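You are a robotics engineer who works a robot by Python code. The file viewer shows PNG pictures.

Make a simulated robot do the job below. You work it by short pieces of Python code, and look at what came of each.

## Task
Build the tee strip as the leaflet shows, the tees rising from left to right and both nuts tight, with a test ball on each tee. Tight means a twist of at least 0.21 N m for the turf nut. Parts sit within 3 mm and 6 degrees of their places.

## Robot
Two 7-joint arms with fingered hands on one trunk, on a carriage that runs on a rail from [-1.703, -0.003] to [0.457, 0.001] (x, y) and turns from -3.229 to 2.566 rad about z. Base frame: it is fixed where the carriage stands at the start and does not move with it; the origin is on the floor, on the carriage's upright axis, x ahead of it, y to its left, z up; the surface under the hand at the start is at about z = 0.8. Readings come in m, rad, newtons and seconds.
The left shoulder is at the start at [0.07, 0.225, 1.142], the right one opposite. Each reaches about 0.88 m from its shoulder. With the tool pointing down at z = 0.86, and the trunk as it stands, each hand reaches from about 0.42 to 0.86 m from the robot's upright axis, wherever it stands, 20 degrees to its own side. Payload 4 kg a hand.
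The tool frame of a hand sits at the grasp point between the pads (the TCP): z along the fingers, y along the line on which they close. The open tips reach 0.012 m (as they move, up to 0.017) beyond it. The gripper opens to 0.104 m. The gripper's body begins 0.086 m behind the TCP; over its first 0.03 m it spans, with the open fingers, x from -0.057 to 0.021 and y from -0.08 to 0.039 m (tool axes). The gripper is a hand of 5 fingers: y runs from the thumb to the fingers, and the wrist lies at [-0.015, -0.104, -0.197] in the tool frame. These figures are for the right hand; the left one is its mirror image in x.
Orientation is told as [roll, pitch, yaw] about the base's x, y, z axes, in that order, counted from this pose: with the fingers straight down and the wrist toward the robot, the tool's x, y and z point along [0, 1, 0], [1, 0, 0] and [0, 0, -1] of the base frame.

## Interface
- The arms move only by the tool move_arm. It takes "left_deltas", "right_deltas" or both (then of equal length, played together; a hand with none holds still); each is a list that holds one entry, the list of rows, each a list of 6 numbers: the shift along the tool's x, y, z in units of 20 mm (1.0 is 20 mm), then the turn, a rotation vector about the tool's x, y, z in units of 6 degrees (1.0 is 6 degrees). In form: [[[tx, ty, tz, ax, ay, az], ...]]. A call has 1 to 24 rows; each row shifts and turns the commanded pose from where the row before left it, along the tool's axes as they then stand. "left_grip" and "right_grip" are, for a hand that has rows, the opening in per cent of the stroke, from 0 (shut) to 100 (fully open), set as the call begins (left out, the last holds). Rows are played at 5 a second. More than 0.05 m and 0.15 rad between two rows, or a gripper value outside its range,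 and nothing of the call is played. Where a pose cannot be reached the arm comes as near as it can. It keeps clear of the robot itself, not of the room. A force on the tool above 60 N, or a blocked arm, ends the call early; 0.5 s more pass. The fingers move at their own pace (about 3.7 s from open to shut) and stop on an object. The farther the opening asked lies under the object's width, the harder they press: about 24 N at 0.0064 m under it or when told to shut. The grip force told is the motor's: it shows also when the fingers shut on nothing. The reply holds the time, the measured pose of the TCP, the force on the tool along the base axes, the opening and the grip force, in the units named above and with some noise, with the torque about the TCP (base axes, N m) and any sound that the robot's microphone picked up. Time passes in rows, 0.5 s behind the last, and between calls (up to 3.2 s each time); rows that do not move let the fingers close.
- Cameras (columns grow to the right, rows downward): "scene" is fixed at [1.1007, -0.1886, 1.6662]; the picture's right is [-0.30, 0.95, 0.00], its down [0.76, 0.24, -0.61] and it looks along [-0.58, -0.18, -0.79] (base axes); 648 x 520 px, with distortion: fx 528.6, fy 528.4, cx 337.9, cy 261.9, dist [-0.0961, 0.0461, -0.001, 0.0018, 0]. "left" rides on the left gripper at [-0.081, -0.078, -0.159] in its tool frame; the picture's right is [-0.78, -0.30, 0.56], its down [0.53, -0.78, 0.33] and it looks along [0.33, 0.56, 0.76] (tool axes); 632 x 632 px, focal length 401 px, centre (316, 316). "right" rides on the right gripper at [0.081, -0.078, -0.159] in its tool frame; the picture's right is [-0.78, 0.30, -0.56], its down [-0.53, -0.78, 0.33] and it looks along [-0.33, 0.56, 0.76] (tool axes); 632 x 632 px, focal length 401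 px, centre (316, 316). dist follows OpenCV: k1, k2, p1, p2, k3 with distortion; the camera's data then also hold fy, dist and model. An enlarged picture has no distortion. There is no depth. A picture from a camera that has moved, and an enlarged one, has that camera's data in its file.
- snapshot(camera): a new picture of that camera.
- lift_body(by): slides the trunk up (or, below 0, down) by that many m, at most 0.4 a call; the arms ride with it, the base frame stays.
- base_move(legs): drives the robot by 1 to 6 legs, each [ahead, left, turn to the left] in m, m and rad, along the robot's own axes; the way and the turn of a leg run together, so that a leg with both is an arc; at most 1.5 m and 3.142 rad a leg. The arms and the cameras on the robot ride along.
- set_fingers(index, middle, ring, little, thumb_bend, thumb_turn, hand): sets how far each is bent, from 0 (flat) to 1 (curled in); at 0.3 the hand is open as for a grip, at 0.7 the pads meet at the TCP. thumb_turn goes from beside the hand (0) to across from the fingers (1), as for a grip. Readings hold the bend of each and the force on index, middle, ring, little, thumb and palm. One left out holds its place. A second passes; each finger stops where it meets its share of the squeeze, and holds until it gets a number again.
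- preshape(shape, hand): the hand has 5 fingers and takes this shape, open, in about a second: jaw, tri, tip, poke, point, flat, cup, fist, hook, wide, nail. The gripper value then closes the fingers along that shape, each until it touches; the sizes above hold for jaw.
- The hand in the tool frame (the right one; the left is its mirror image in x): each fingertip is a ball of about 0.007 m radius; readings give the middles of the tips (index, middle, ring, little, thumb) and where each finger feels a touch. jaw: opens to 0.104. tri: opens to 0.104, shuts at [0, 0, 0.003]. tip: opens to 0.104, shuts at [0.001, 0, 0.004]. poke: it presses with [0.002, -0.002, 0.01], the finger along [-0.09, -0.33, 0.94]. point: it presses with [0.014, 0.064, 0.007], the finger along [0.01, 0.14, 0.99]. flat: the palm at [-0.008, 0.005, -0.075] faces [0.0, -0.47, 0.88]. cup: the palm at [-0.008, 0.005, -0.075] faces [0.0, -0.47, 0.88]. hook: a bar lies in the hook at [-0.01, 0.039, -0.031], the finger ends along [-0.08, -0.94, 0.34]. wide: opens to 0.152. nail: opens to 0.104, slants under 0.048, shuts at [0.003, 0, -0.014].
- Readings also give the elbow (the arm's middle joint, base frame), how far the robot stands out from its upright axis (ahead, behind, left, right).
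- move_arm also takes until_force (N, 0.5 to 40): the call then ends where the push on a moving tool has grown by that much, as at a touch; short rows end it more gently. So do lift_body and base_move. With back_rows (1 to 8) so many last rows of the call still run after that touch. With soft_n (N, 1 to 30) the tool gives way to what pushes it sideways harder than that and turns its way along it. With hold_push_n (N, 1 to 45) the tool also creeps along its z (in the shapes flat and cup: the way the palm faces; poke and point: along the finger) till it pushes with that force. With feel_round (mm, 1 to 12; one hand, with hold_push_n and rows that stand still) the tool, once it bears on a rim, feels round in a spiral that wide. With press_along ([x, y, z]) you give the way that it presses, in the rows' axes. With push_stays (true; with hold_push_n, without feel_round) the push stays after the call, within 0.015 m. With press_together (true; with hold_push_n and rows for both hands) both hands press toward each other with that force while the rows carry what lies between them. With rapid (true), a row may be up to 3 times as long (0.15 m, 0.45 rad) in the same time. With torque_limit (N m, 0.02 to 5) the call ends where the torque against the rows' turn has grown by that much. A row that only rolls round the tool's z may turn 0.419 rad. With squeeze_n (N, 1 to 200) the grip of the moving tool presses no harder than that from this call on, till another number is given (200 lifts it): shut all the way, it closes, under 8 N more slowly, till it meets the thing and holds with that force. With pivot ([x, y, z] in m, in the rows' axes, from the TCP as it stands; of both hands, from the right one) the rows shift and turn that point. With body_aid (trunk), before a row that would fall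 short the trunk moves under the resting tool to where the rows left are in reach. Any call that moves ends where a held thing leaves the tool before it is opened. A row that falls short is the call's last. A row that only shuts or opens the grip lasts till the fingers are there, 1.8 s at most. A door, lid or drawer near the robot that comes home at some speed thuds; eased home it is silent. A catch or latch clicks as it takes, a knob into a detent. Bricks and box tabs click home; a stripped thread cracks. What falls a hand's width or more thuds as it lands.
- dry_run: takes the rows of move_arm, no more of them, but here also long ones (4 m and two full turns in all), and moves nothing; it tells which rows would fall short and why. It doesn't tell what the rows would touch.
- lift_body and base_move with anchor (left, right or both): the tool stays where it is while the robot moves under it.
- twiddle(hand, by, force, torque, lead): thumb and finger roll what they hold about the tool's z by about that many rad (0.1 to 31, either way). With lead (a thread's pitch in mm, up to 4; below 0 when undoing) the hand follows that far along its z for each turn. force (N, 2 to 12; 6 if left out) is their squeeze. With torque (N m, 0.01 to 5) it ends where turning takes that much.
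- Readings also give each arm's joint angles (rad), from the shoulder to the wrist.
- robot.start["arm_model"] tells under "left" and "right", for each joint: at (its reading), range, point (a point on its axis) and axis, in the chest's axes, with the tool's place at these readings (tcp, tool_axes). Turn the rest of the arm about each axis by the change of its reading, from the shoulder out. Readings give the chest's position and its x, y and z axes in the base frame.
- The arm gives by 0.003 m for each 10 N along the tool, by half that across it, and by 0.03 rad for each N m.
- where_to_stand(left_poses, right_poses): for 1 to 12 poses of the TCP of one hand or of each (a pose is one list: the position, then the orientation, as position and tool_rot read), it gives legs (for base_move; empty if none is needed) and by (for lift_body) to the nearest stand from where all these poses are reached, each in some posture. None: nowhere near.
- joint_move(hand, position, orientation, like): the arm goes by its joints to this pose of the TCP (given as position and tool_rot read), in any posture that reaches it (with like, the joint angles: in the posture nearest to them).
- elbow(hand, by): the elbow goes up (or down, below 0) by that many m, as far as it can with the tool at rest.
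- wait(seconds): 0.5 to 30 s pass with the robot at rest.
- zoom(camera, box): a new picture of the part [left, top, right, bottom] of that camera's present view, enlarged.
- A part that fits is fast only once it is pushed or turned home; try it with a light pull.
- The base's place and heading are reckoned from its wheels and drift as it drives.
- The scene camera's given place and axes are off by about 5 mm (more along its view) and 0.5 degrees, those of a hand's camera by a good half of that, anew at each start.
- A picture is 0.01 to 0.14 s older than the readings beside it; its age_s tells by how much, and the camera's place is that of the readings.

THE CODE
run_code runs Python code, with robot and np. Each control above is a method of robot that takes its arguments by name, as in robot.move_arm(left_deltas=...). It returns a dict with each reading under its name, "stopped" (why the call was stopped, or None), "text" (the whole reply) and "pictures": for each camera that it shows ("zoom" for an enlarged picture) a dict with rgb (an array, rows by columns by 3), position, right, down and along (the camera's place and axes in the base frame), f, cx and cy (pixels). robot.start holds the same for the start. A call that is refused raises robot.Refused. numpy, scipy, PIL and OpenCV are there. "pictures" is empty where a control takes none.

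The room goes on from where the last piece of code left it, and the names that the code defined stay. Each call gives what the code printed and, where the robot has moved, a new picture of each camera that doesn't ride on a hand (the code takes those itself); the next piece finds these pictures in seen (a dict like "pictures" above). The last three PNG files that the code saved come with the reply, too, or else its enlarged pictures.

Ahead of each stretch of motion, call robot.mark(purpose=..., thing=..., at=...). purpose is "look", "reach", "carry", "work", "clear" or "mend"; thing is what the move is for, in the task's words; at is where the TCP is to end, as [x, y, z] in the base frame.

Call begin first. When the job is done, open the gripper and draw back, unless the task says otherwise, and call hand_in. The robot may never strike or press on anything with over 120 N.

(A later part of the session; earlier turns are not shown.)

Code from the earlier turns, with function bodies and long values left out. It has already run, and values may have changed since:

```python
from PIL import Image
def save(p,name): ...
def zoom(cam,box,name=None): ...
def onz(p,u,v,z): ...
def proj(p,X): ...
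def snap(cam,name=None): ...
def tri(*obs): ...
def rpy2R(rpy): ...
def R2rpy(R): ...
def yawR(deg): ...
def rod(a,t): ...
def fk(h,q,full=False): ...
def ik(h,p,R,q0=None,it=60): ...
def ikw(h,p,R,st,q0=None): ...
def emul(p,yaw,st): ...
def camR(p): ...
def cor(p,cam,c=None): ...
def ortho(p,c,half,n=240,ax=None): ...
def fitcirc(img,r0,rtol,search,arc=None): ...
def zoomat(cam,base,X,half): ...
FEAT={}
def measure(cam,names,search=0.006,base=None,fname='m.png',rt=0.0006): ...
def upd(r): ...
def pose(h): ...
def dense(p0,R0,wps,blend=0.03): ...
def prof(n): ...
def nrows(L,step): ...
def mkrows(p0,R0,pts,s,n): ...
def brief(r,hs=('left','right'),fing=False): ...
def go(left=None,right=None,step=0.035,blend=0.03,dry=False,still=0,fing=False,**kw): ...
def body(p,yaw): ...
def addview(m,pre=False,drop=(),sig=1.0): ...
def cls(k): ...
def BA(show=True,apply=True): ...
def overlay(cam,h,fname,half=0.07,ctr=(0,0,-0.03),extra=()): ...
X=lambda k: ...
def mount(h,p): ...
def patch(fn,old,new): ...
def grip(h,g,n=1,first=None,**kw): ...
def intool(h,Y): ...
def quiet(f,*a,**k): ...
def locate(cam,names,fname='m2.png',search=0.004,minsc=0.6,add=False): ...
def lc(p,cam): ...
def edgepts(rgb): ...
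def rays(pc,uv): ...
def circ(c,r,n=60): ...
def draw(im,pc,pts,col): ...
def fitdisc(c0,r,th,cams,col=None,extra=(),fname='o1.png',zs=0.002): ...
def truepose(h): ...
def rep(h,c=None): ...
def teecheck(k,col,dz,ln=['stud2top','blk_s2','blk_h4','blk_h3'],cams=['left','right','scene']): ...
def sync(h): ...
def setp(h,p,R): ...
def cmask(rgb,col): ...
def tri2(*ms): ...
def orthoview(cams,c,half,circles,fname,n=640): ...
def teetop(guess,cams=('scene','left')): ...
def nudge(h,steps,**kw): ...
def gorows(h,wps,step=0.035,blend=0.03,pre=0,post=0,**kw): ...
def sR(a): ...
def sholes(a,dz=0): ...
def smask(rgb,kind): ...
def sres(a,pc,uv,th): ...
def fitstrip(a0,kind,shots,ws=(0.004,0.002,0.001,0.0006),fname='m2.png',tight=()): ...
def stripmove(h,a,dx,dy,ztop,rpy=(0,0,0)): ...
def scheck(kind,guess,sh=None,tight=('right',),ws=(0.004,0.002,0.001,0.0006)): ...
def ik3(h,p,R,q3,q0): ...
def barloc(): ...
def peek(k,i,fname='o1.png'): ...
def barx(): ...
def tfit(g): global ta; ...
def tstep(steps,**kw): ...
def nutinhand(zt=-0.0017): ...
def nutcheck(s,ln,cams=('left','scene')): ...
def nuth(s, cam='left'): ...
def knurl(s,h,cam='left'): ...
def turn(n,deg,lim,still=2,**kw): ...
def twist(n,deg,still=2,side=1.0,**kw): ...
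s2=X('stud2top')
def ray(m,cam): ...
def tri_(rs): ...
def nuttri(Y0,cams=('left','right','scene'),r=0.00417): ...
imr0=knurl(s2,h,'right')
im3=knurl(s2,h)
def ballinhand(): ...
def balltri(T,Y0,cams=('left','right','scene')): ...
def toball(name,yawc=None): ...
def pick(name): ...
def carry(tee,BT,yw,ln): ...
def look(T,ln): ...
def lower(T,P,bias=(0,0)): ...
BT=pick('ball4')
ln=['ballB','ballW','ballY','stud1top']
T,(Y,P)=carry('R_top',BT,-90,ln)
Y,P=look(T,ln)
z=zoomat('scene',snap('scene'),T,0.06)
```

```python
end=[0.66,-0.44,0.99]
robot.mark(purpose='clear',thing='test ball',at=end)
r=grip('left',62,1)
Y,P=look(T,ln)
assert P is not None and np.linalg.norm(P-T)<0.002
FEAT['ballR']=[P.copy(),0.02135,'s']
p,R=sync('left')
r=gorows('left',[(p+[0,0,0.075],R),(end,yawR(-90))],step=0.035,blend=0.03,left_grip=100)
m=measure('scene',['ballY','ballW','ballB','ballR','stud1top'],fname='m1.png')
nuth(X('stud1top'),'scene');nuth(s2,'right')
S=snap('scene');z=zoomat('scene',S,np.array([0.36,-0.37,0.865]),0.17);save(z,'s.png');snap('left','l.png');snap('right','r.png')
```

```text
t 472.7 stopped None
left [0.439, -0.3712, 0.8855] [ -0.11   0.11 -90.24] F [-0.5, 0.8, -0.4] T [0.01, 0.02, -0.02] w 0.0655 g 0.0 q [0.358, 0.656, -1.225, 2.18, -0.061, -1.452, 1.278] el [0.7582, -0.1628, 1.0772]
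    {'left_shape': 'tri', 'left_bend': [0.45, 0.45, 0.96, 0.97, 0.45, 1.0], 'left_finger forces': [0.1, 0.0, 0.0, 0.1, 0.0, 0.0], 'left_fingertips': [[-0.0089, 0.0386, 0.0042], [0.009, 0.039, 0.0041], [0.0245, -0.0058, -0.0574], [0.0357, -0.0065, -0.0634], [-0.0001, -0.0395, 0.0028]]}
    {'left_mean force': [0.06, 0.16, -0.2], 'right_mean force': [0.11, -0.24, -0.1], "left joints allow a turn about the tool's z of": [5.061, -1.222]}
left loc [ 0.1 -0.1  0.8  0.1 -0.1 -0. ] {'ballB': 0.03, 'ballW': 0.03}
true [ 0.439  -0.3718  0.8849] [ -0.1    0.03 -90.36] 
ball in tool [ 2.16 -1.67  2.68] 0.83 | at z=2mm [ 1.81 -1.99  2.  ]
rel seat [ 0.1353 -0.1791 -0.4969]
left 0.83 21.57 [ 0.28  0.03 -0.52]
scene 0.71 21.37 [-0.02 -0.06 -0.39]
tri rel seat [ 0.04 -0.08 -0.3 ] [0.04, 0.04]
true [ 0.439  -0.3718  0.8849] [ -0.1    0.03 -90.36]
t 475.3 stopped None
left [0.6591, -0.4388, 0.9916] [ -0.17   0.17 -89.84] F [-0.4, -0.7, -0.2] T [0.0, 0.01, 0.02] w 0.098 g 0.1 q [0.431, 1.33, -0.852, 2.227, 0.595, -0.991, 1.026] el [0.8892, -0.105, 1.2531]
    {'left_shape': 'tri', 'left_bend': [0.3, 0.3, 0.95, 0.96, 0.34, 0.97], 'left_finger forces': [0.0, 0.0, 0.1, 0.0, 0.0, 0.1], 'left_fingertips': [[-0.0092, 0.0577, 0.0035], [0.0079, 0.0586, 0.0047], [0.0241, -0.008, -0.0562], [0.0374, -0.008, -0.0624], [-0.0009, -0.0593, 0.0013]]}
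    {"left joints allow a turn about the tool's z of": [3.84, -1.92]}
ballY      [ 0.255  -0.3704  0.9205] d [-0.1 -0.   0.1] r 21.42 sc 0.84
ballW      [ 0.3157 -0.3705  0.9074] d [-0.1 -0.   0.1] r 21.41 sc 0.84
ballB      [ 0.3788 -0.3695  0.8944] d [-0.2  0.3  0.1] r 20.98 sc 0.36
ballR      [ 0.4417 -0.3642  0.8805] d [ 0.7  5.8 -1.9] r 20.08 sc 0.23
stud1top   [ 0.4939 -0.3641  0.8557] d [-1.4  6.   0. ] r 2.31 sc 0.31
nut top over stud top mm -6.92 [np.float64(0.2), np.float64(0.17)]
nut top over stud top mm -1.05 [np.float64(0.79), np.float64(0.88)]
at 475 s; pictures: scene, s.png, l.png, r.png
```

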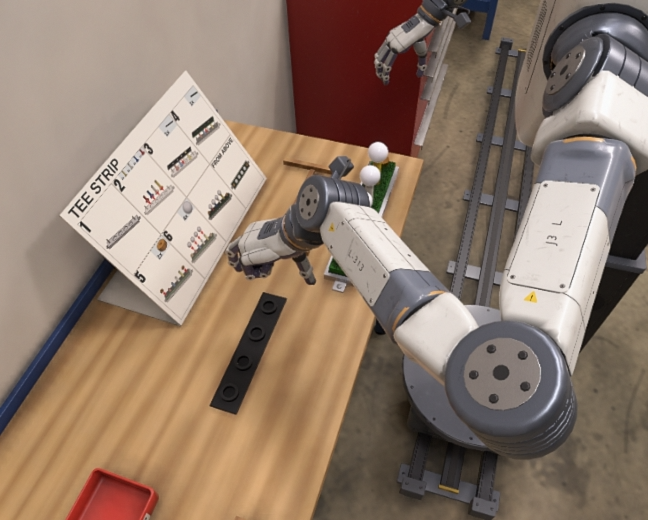

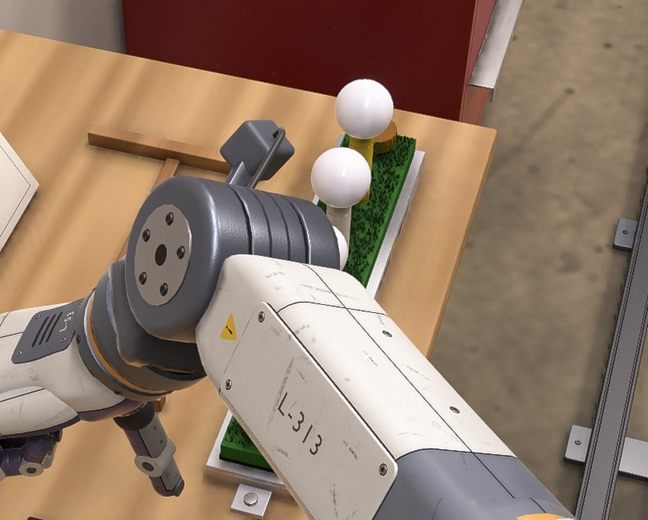

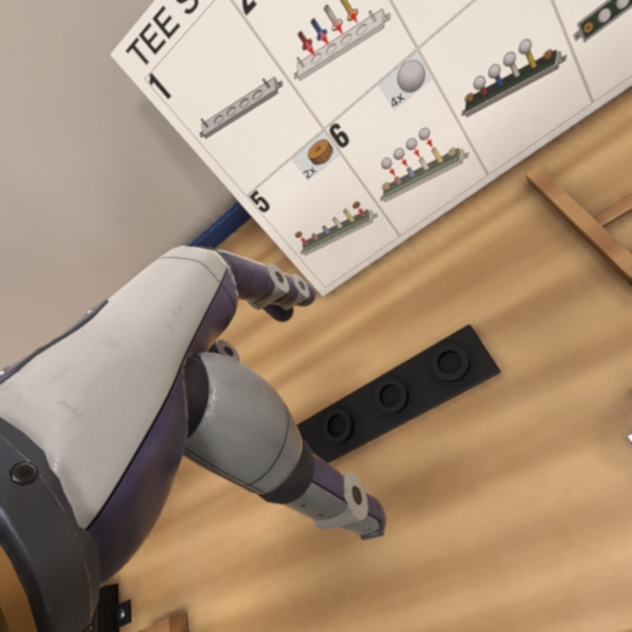

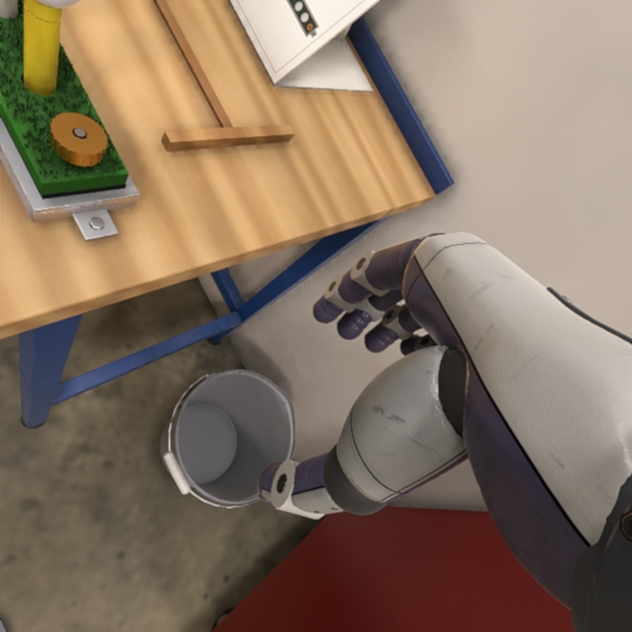

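```python
end=[0.83,-0.47,0.93]
robot.mark(purpose='clear',thing='tee strip',at=end)
r=gorows('left',[(end,yawR(-72))],step=0.035)
m=measure('scene',['ballY','ballW','ballB','ballR','stud1top'],fname='m1.png')
h1=nuth(X('stud1top'),'scene');h2=nuth(s2,'right')
a=knurl(s2,-0.0012,'right');b_=knurl(X('stud1top'),-0.0012,'scene')
Image.fromarray(np.vstack([np.hstack([imr0,a]),np.hstack([im3,b_])])).save('k0.png')
S=snap('scene');z=zoomat('scene',S,np.array([0.37,-0.37,0.865]),0.17);save(z,'s.png')
Image.fromarray(np.hstack([robot.start['pictures']['scene']['rgb'],S['rgb']])).save('cmp.png')
```

```text
t 477.2 stopped None
left [0.8336, -0.4683, 0.9311] [  0.29  -0.17 -71.56] F [-0.4, -0.6, 0.0] T [0.01, -0.03, -0.02] w 0.098 g 0.1 q [0.333, 1.401, -0.841, 1.794, 0.644, -0.698, 1.079] el [0.8937, -0.0894, 1.2713]
    {'left_shape': 'tri', 'left_bend': [0.3, 0.3, 0.95, 0.96, 0.34, 0.97], 'left_finger forces': [0.1, 0.1, 0.0, 0.0, 0.0, 0.0], 'left_fingertips': [[-0.0092, 0.0577, 0.0035], [0.0079, 0.0586, 0.0047], [0.0241, -0.008, -0.0562], [0.0374, -0.008, -0.0624], [-0.0009, -0.0593, 0.0013]]}
    {"left joints allow a turn about the tool's z of": [0.349, -2.443]}
ballY      [ 0.2551 -0.3704  0.9205] d [-0.  -0.   0.1] r 21.43 sc 0.83
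ballW      [ 0.3157 -0.3705  0.9074] d [-0.1 -0.   0.1] r 21.41 sc 0.83
ballB      [ 0.379  -0.3699  0.8944] d [-0.  -0.1  0. ] r 21.36 sc 0.82
ballR      [ 0.441  -0.3701  0.8824] d [-0.  0.  0.] r 21.38 sc 0.82
stud1top   [ 0.4953 -0.3701  0.8557] d [0.1 0.  0. ] r 3.08 sc 0.89
nut top over stud top mm -0.77 [np.float64(0.81), np.float64(0.88)]
nut top over stud top mm -1.05 [np.float64(0.79), np.float64(0.86)]
at 477 s; pictures: scene, k0.png, s.png, cmp.png
```

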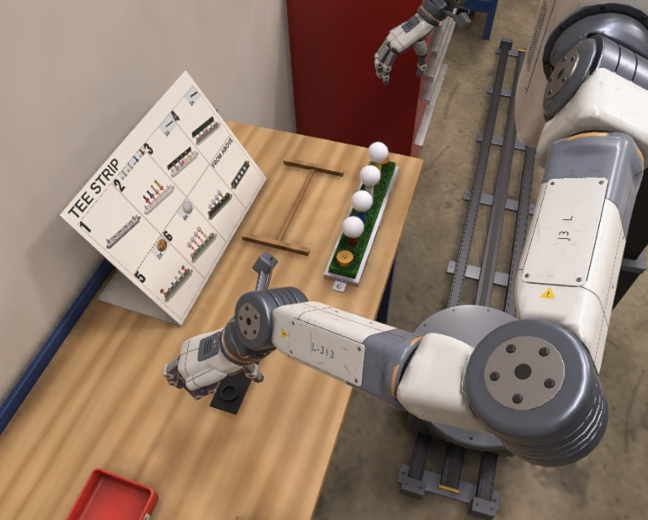

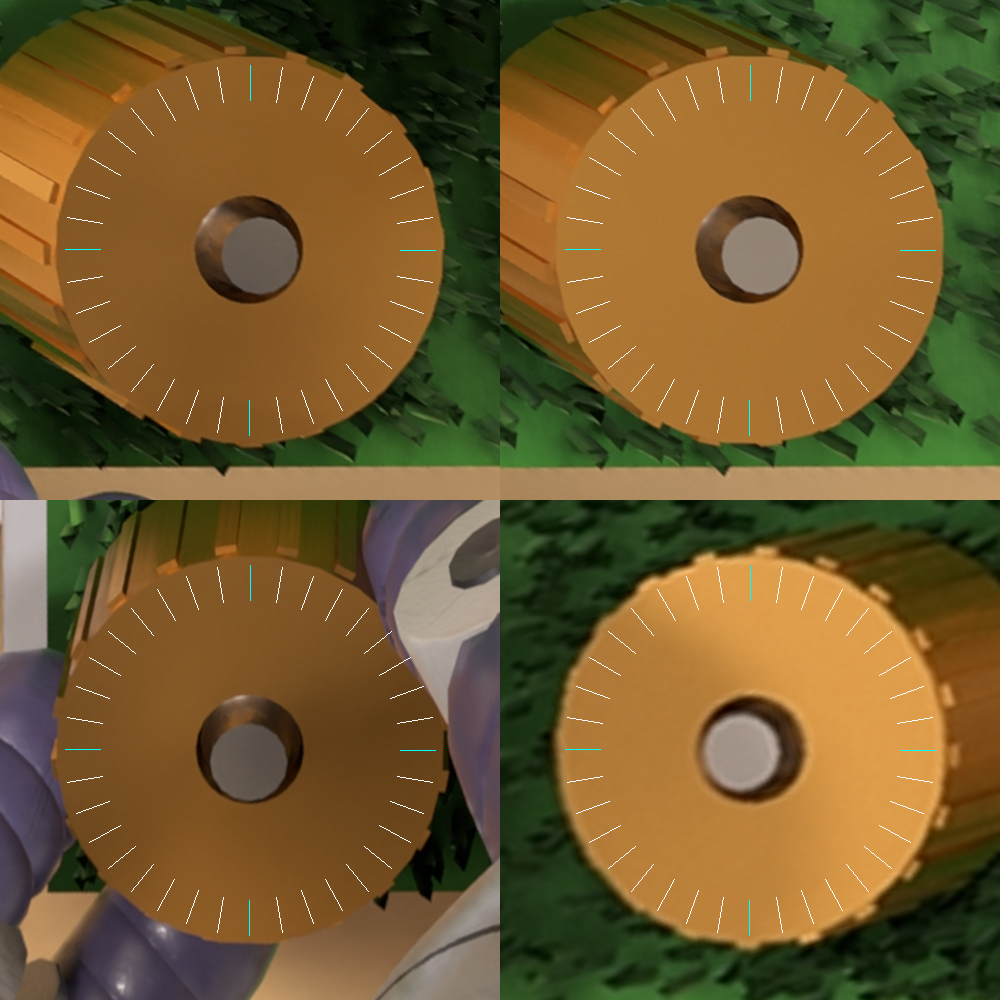

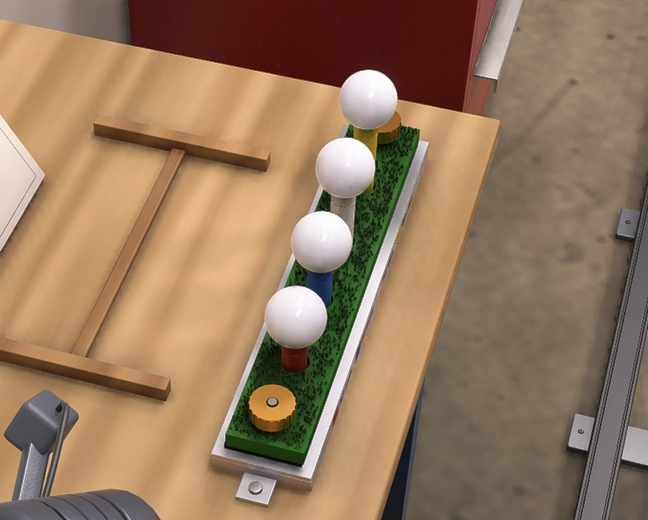

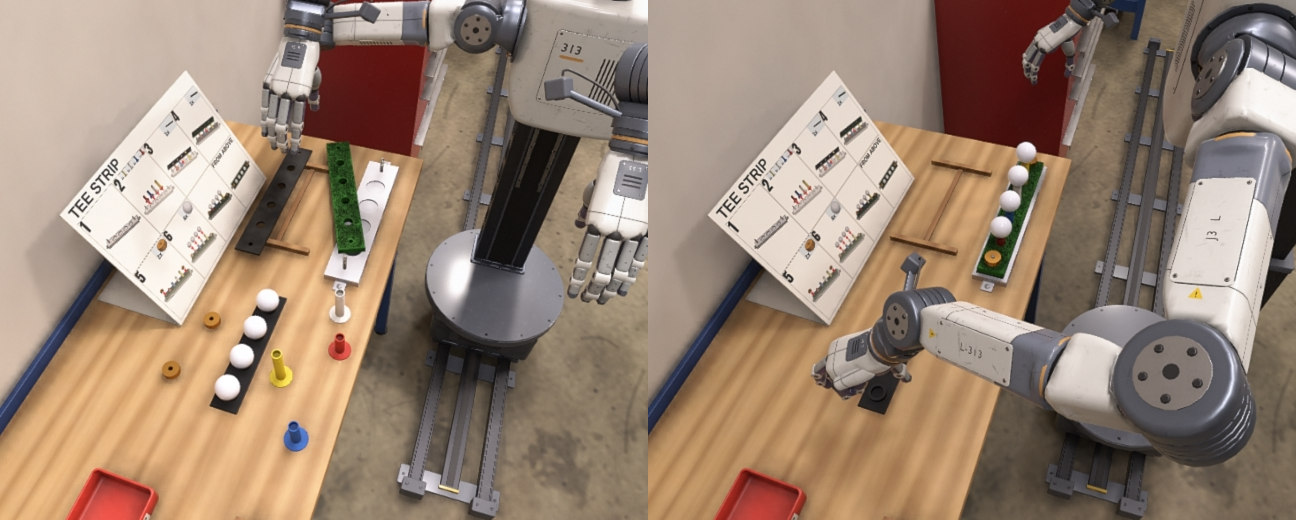

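Request:
hand_in()

```text
Handed in.
```

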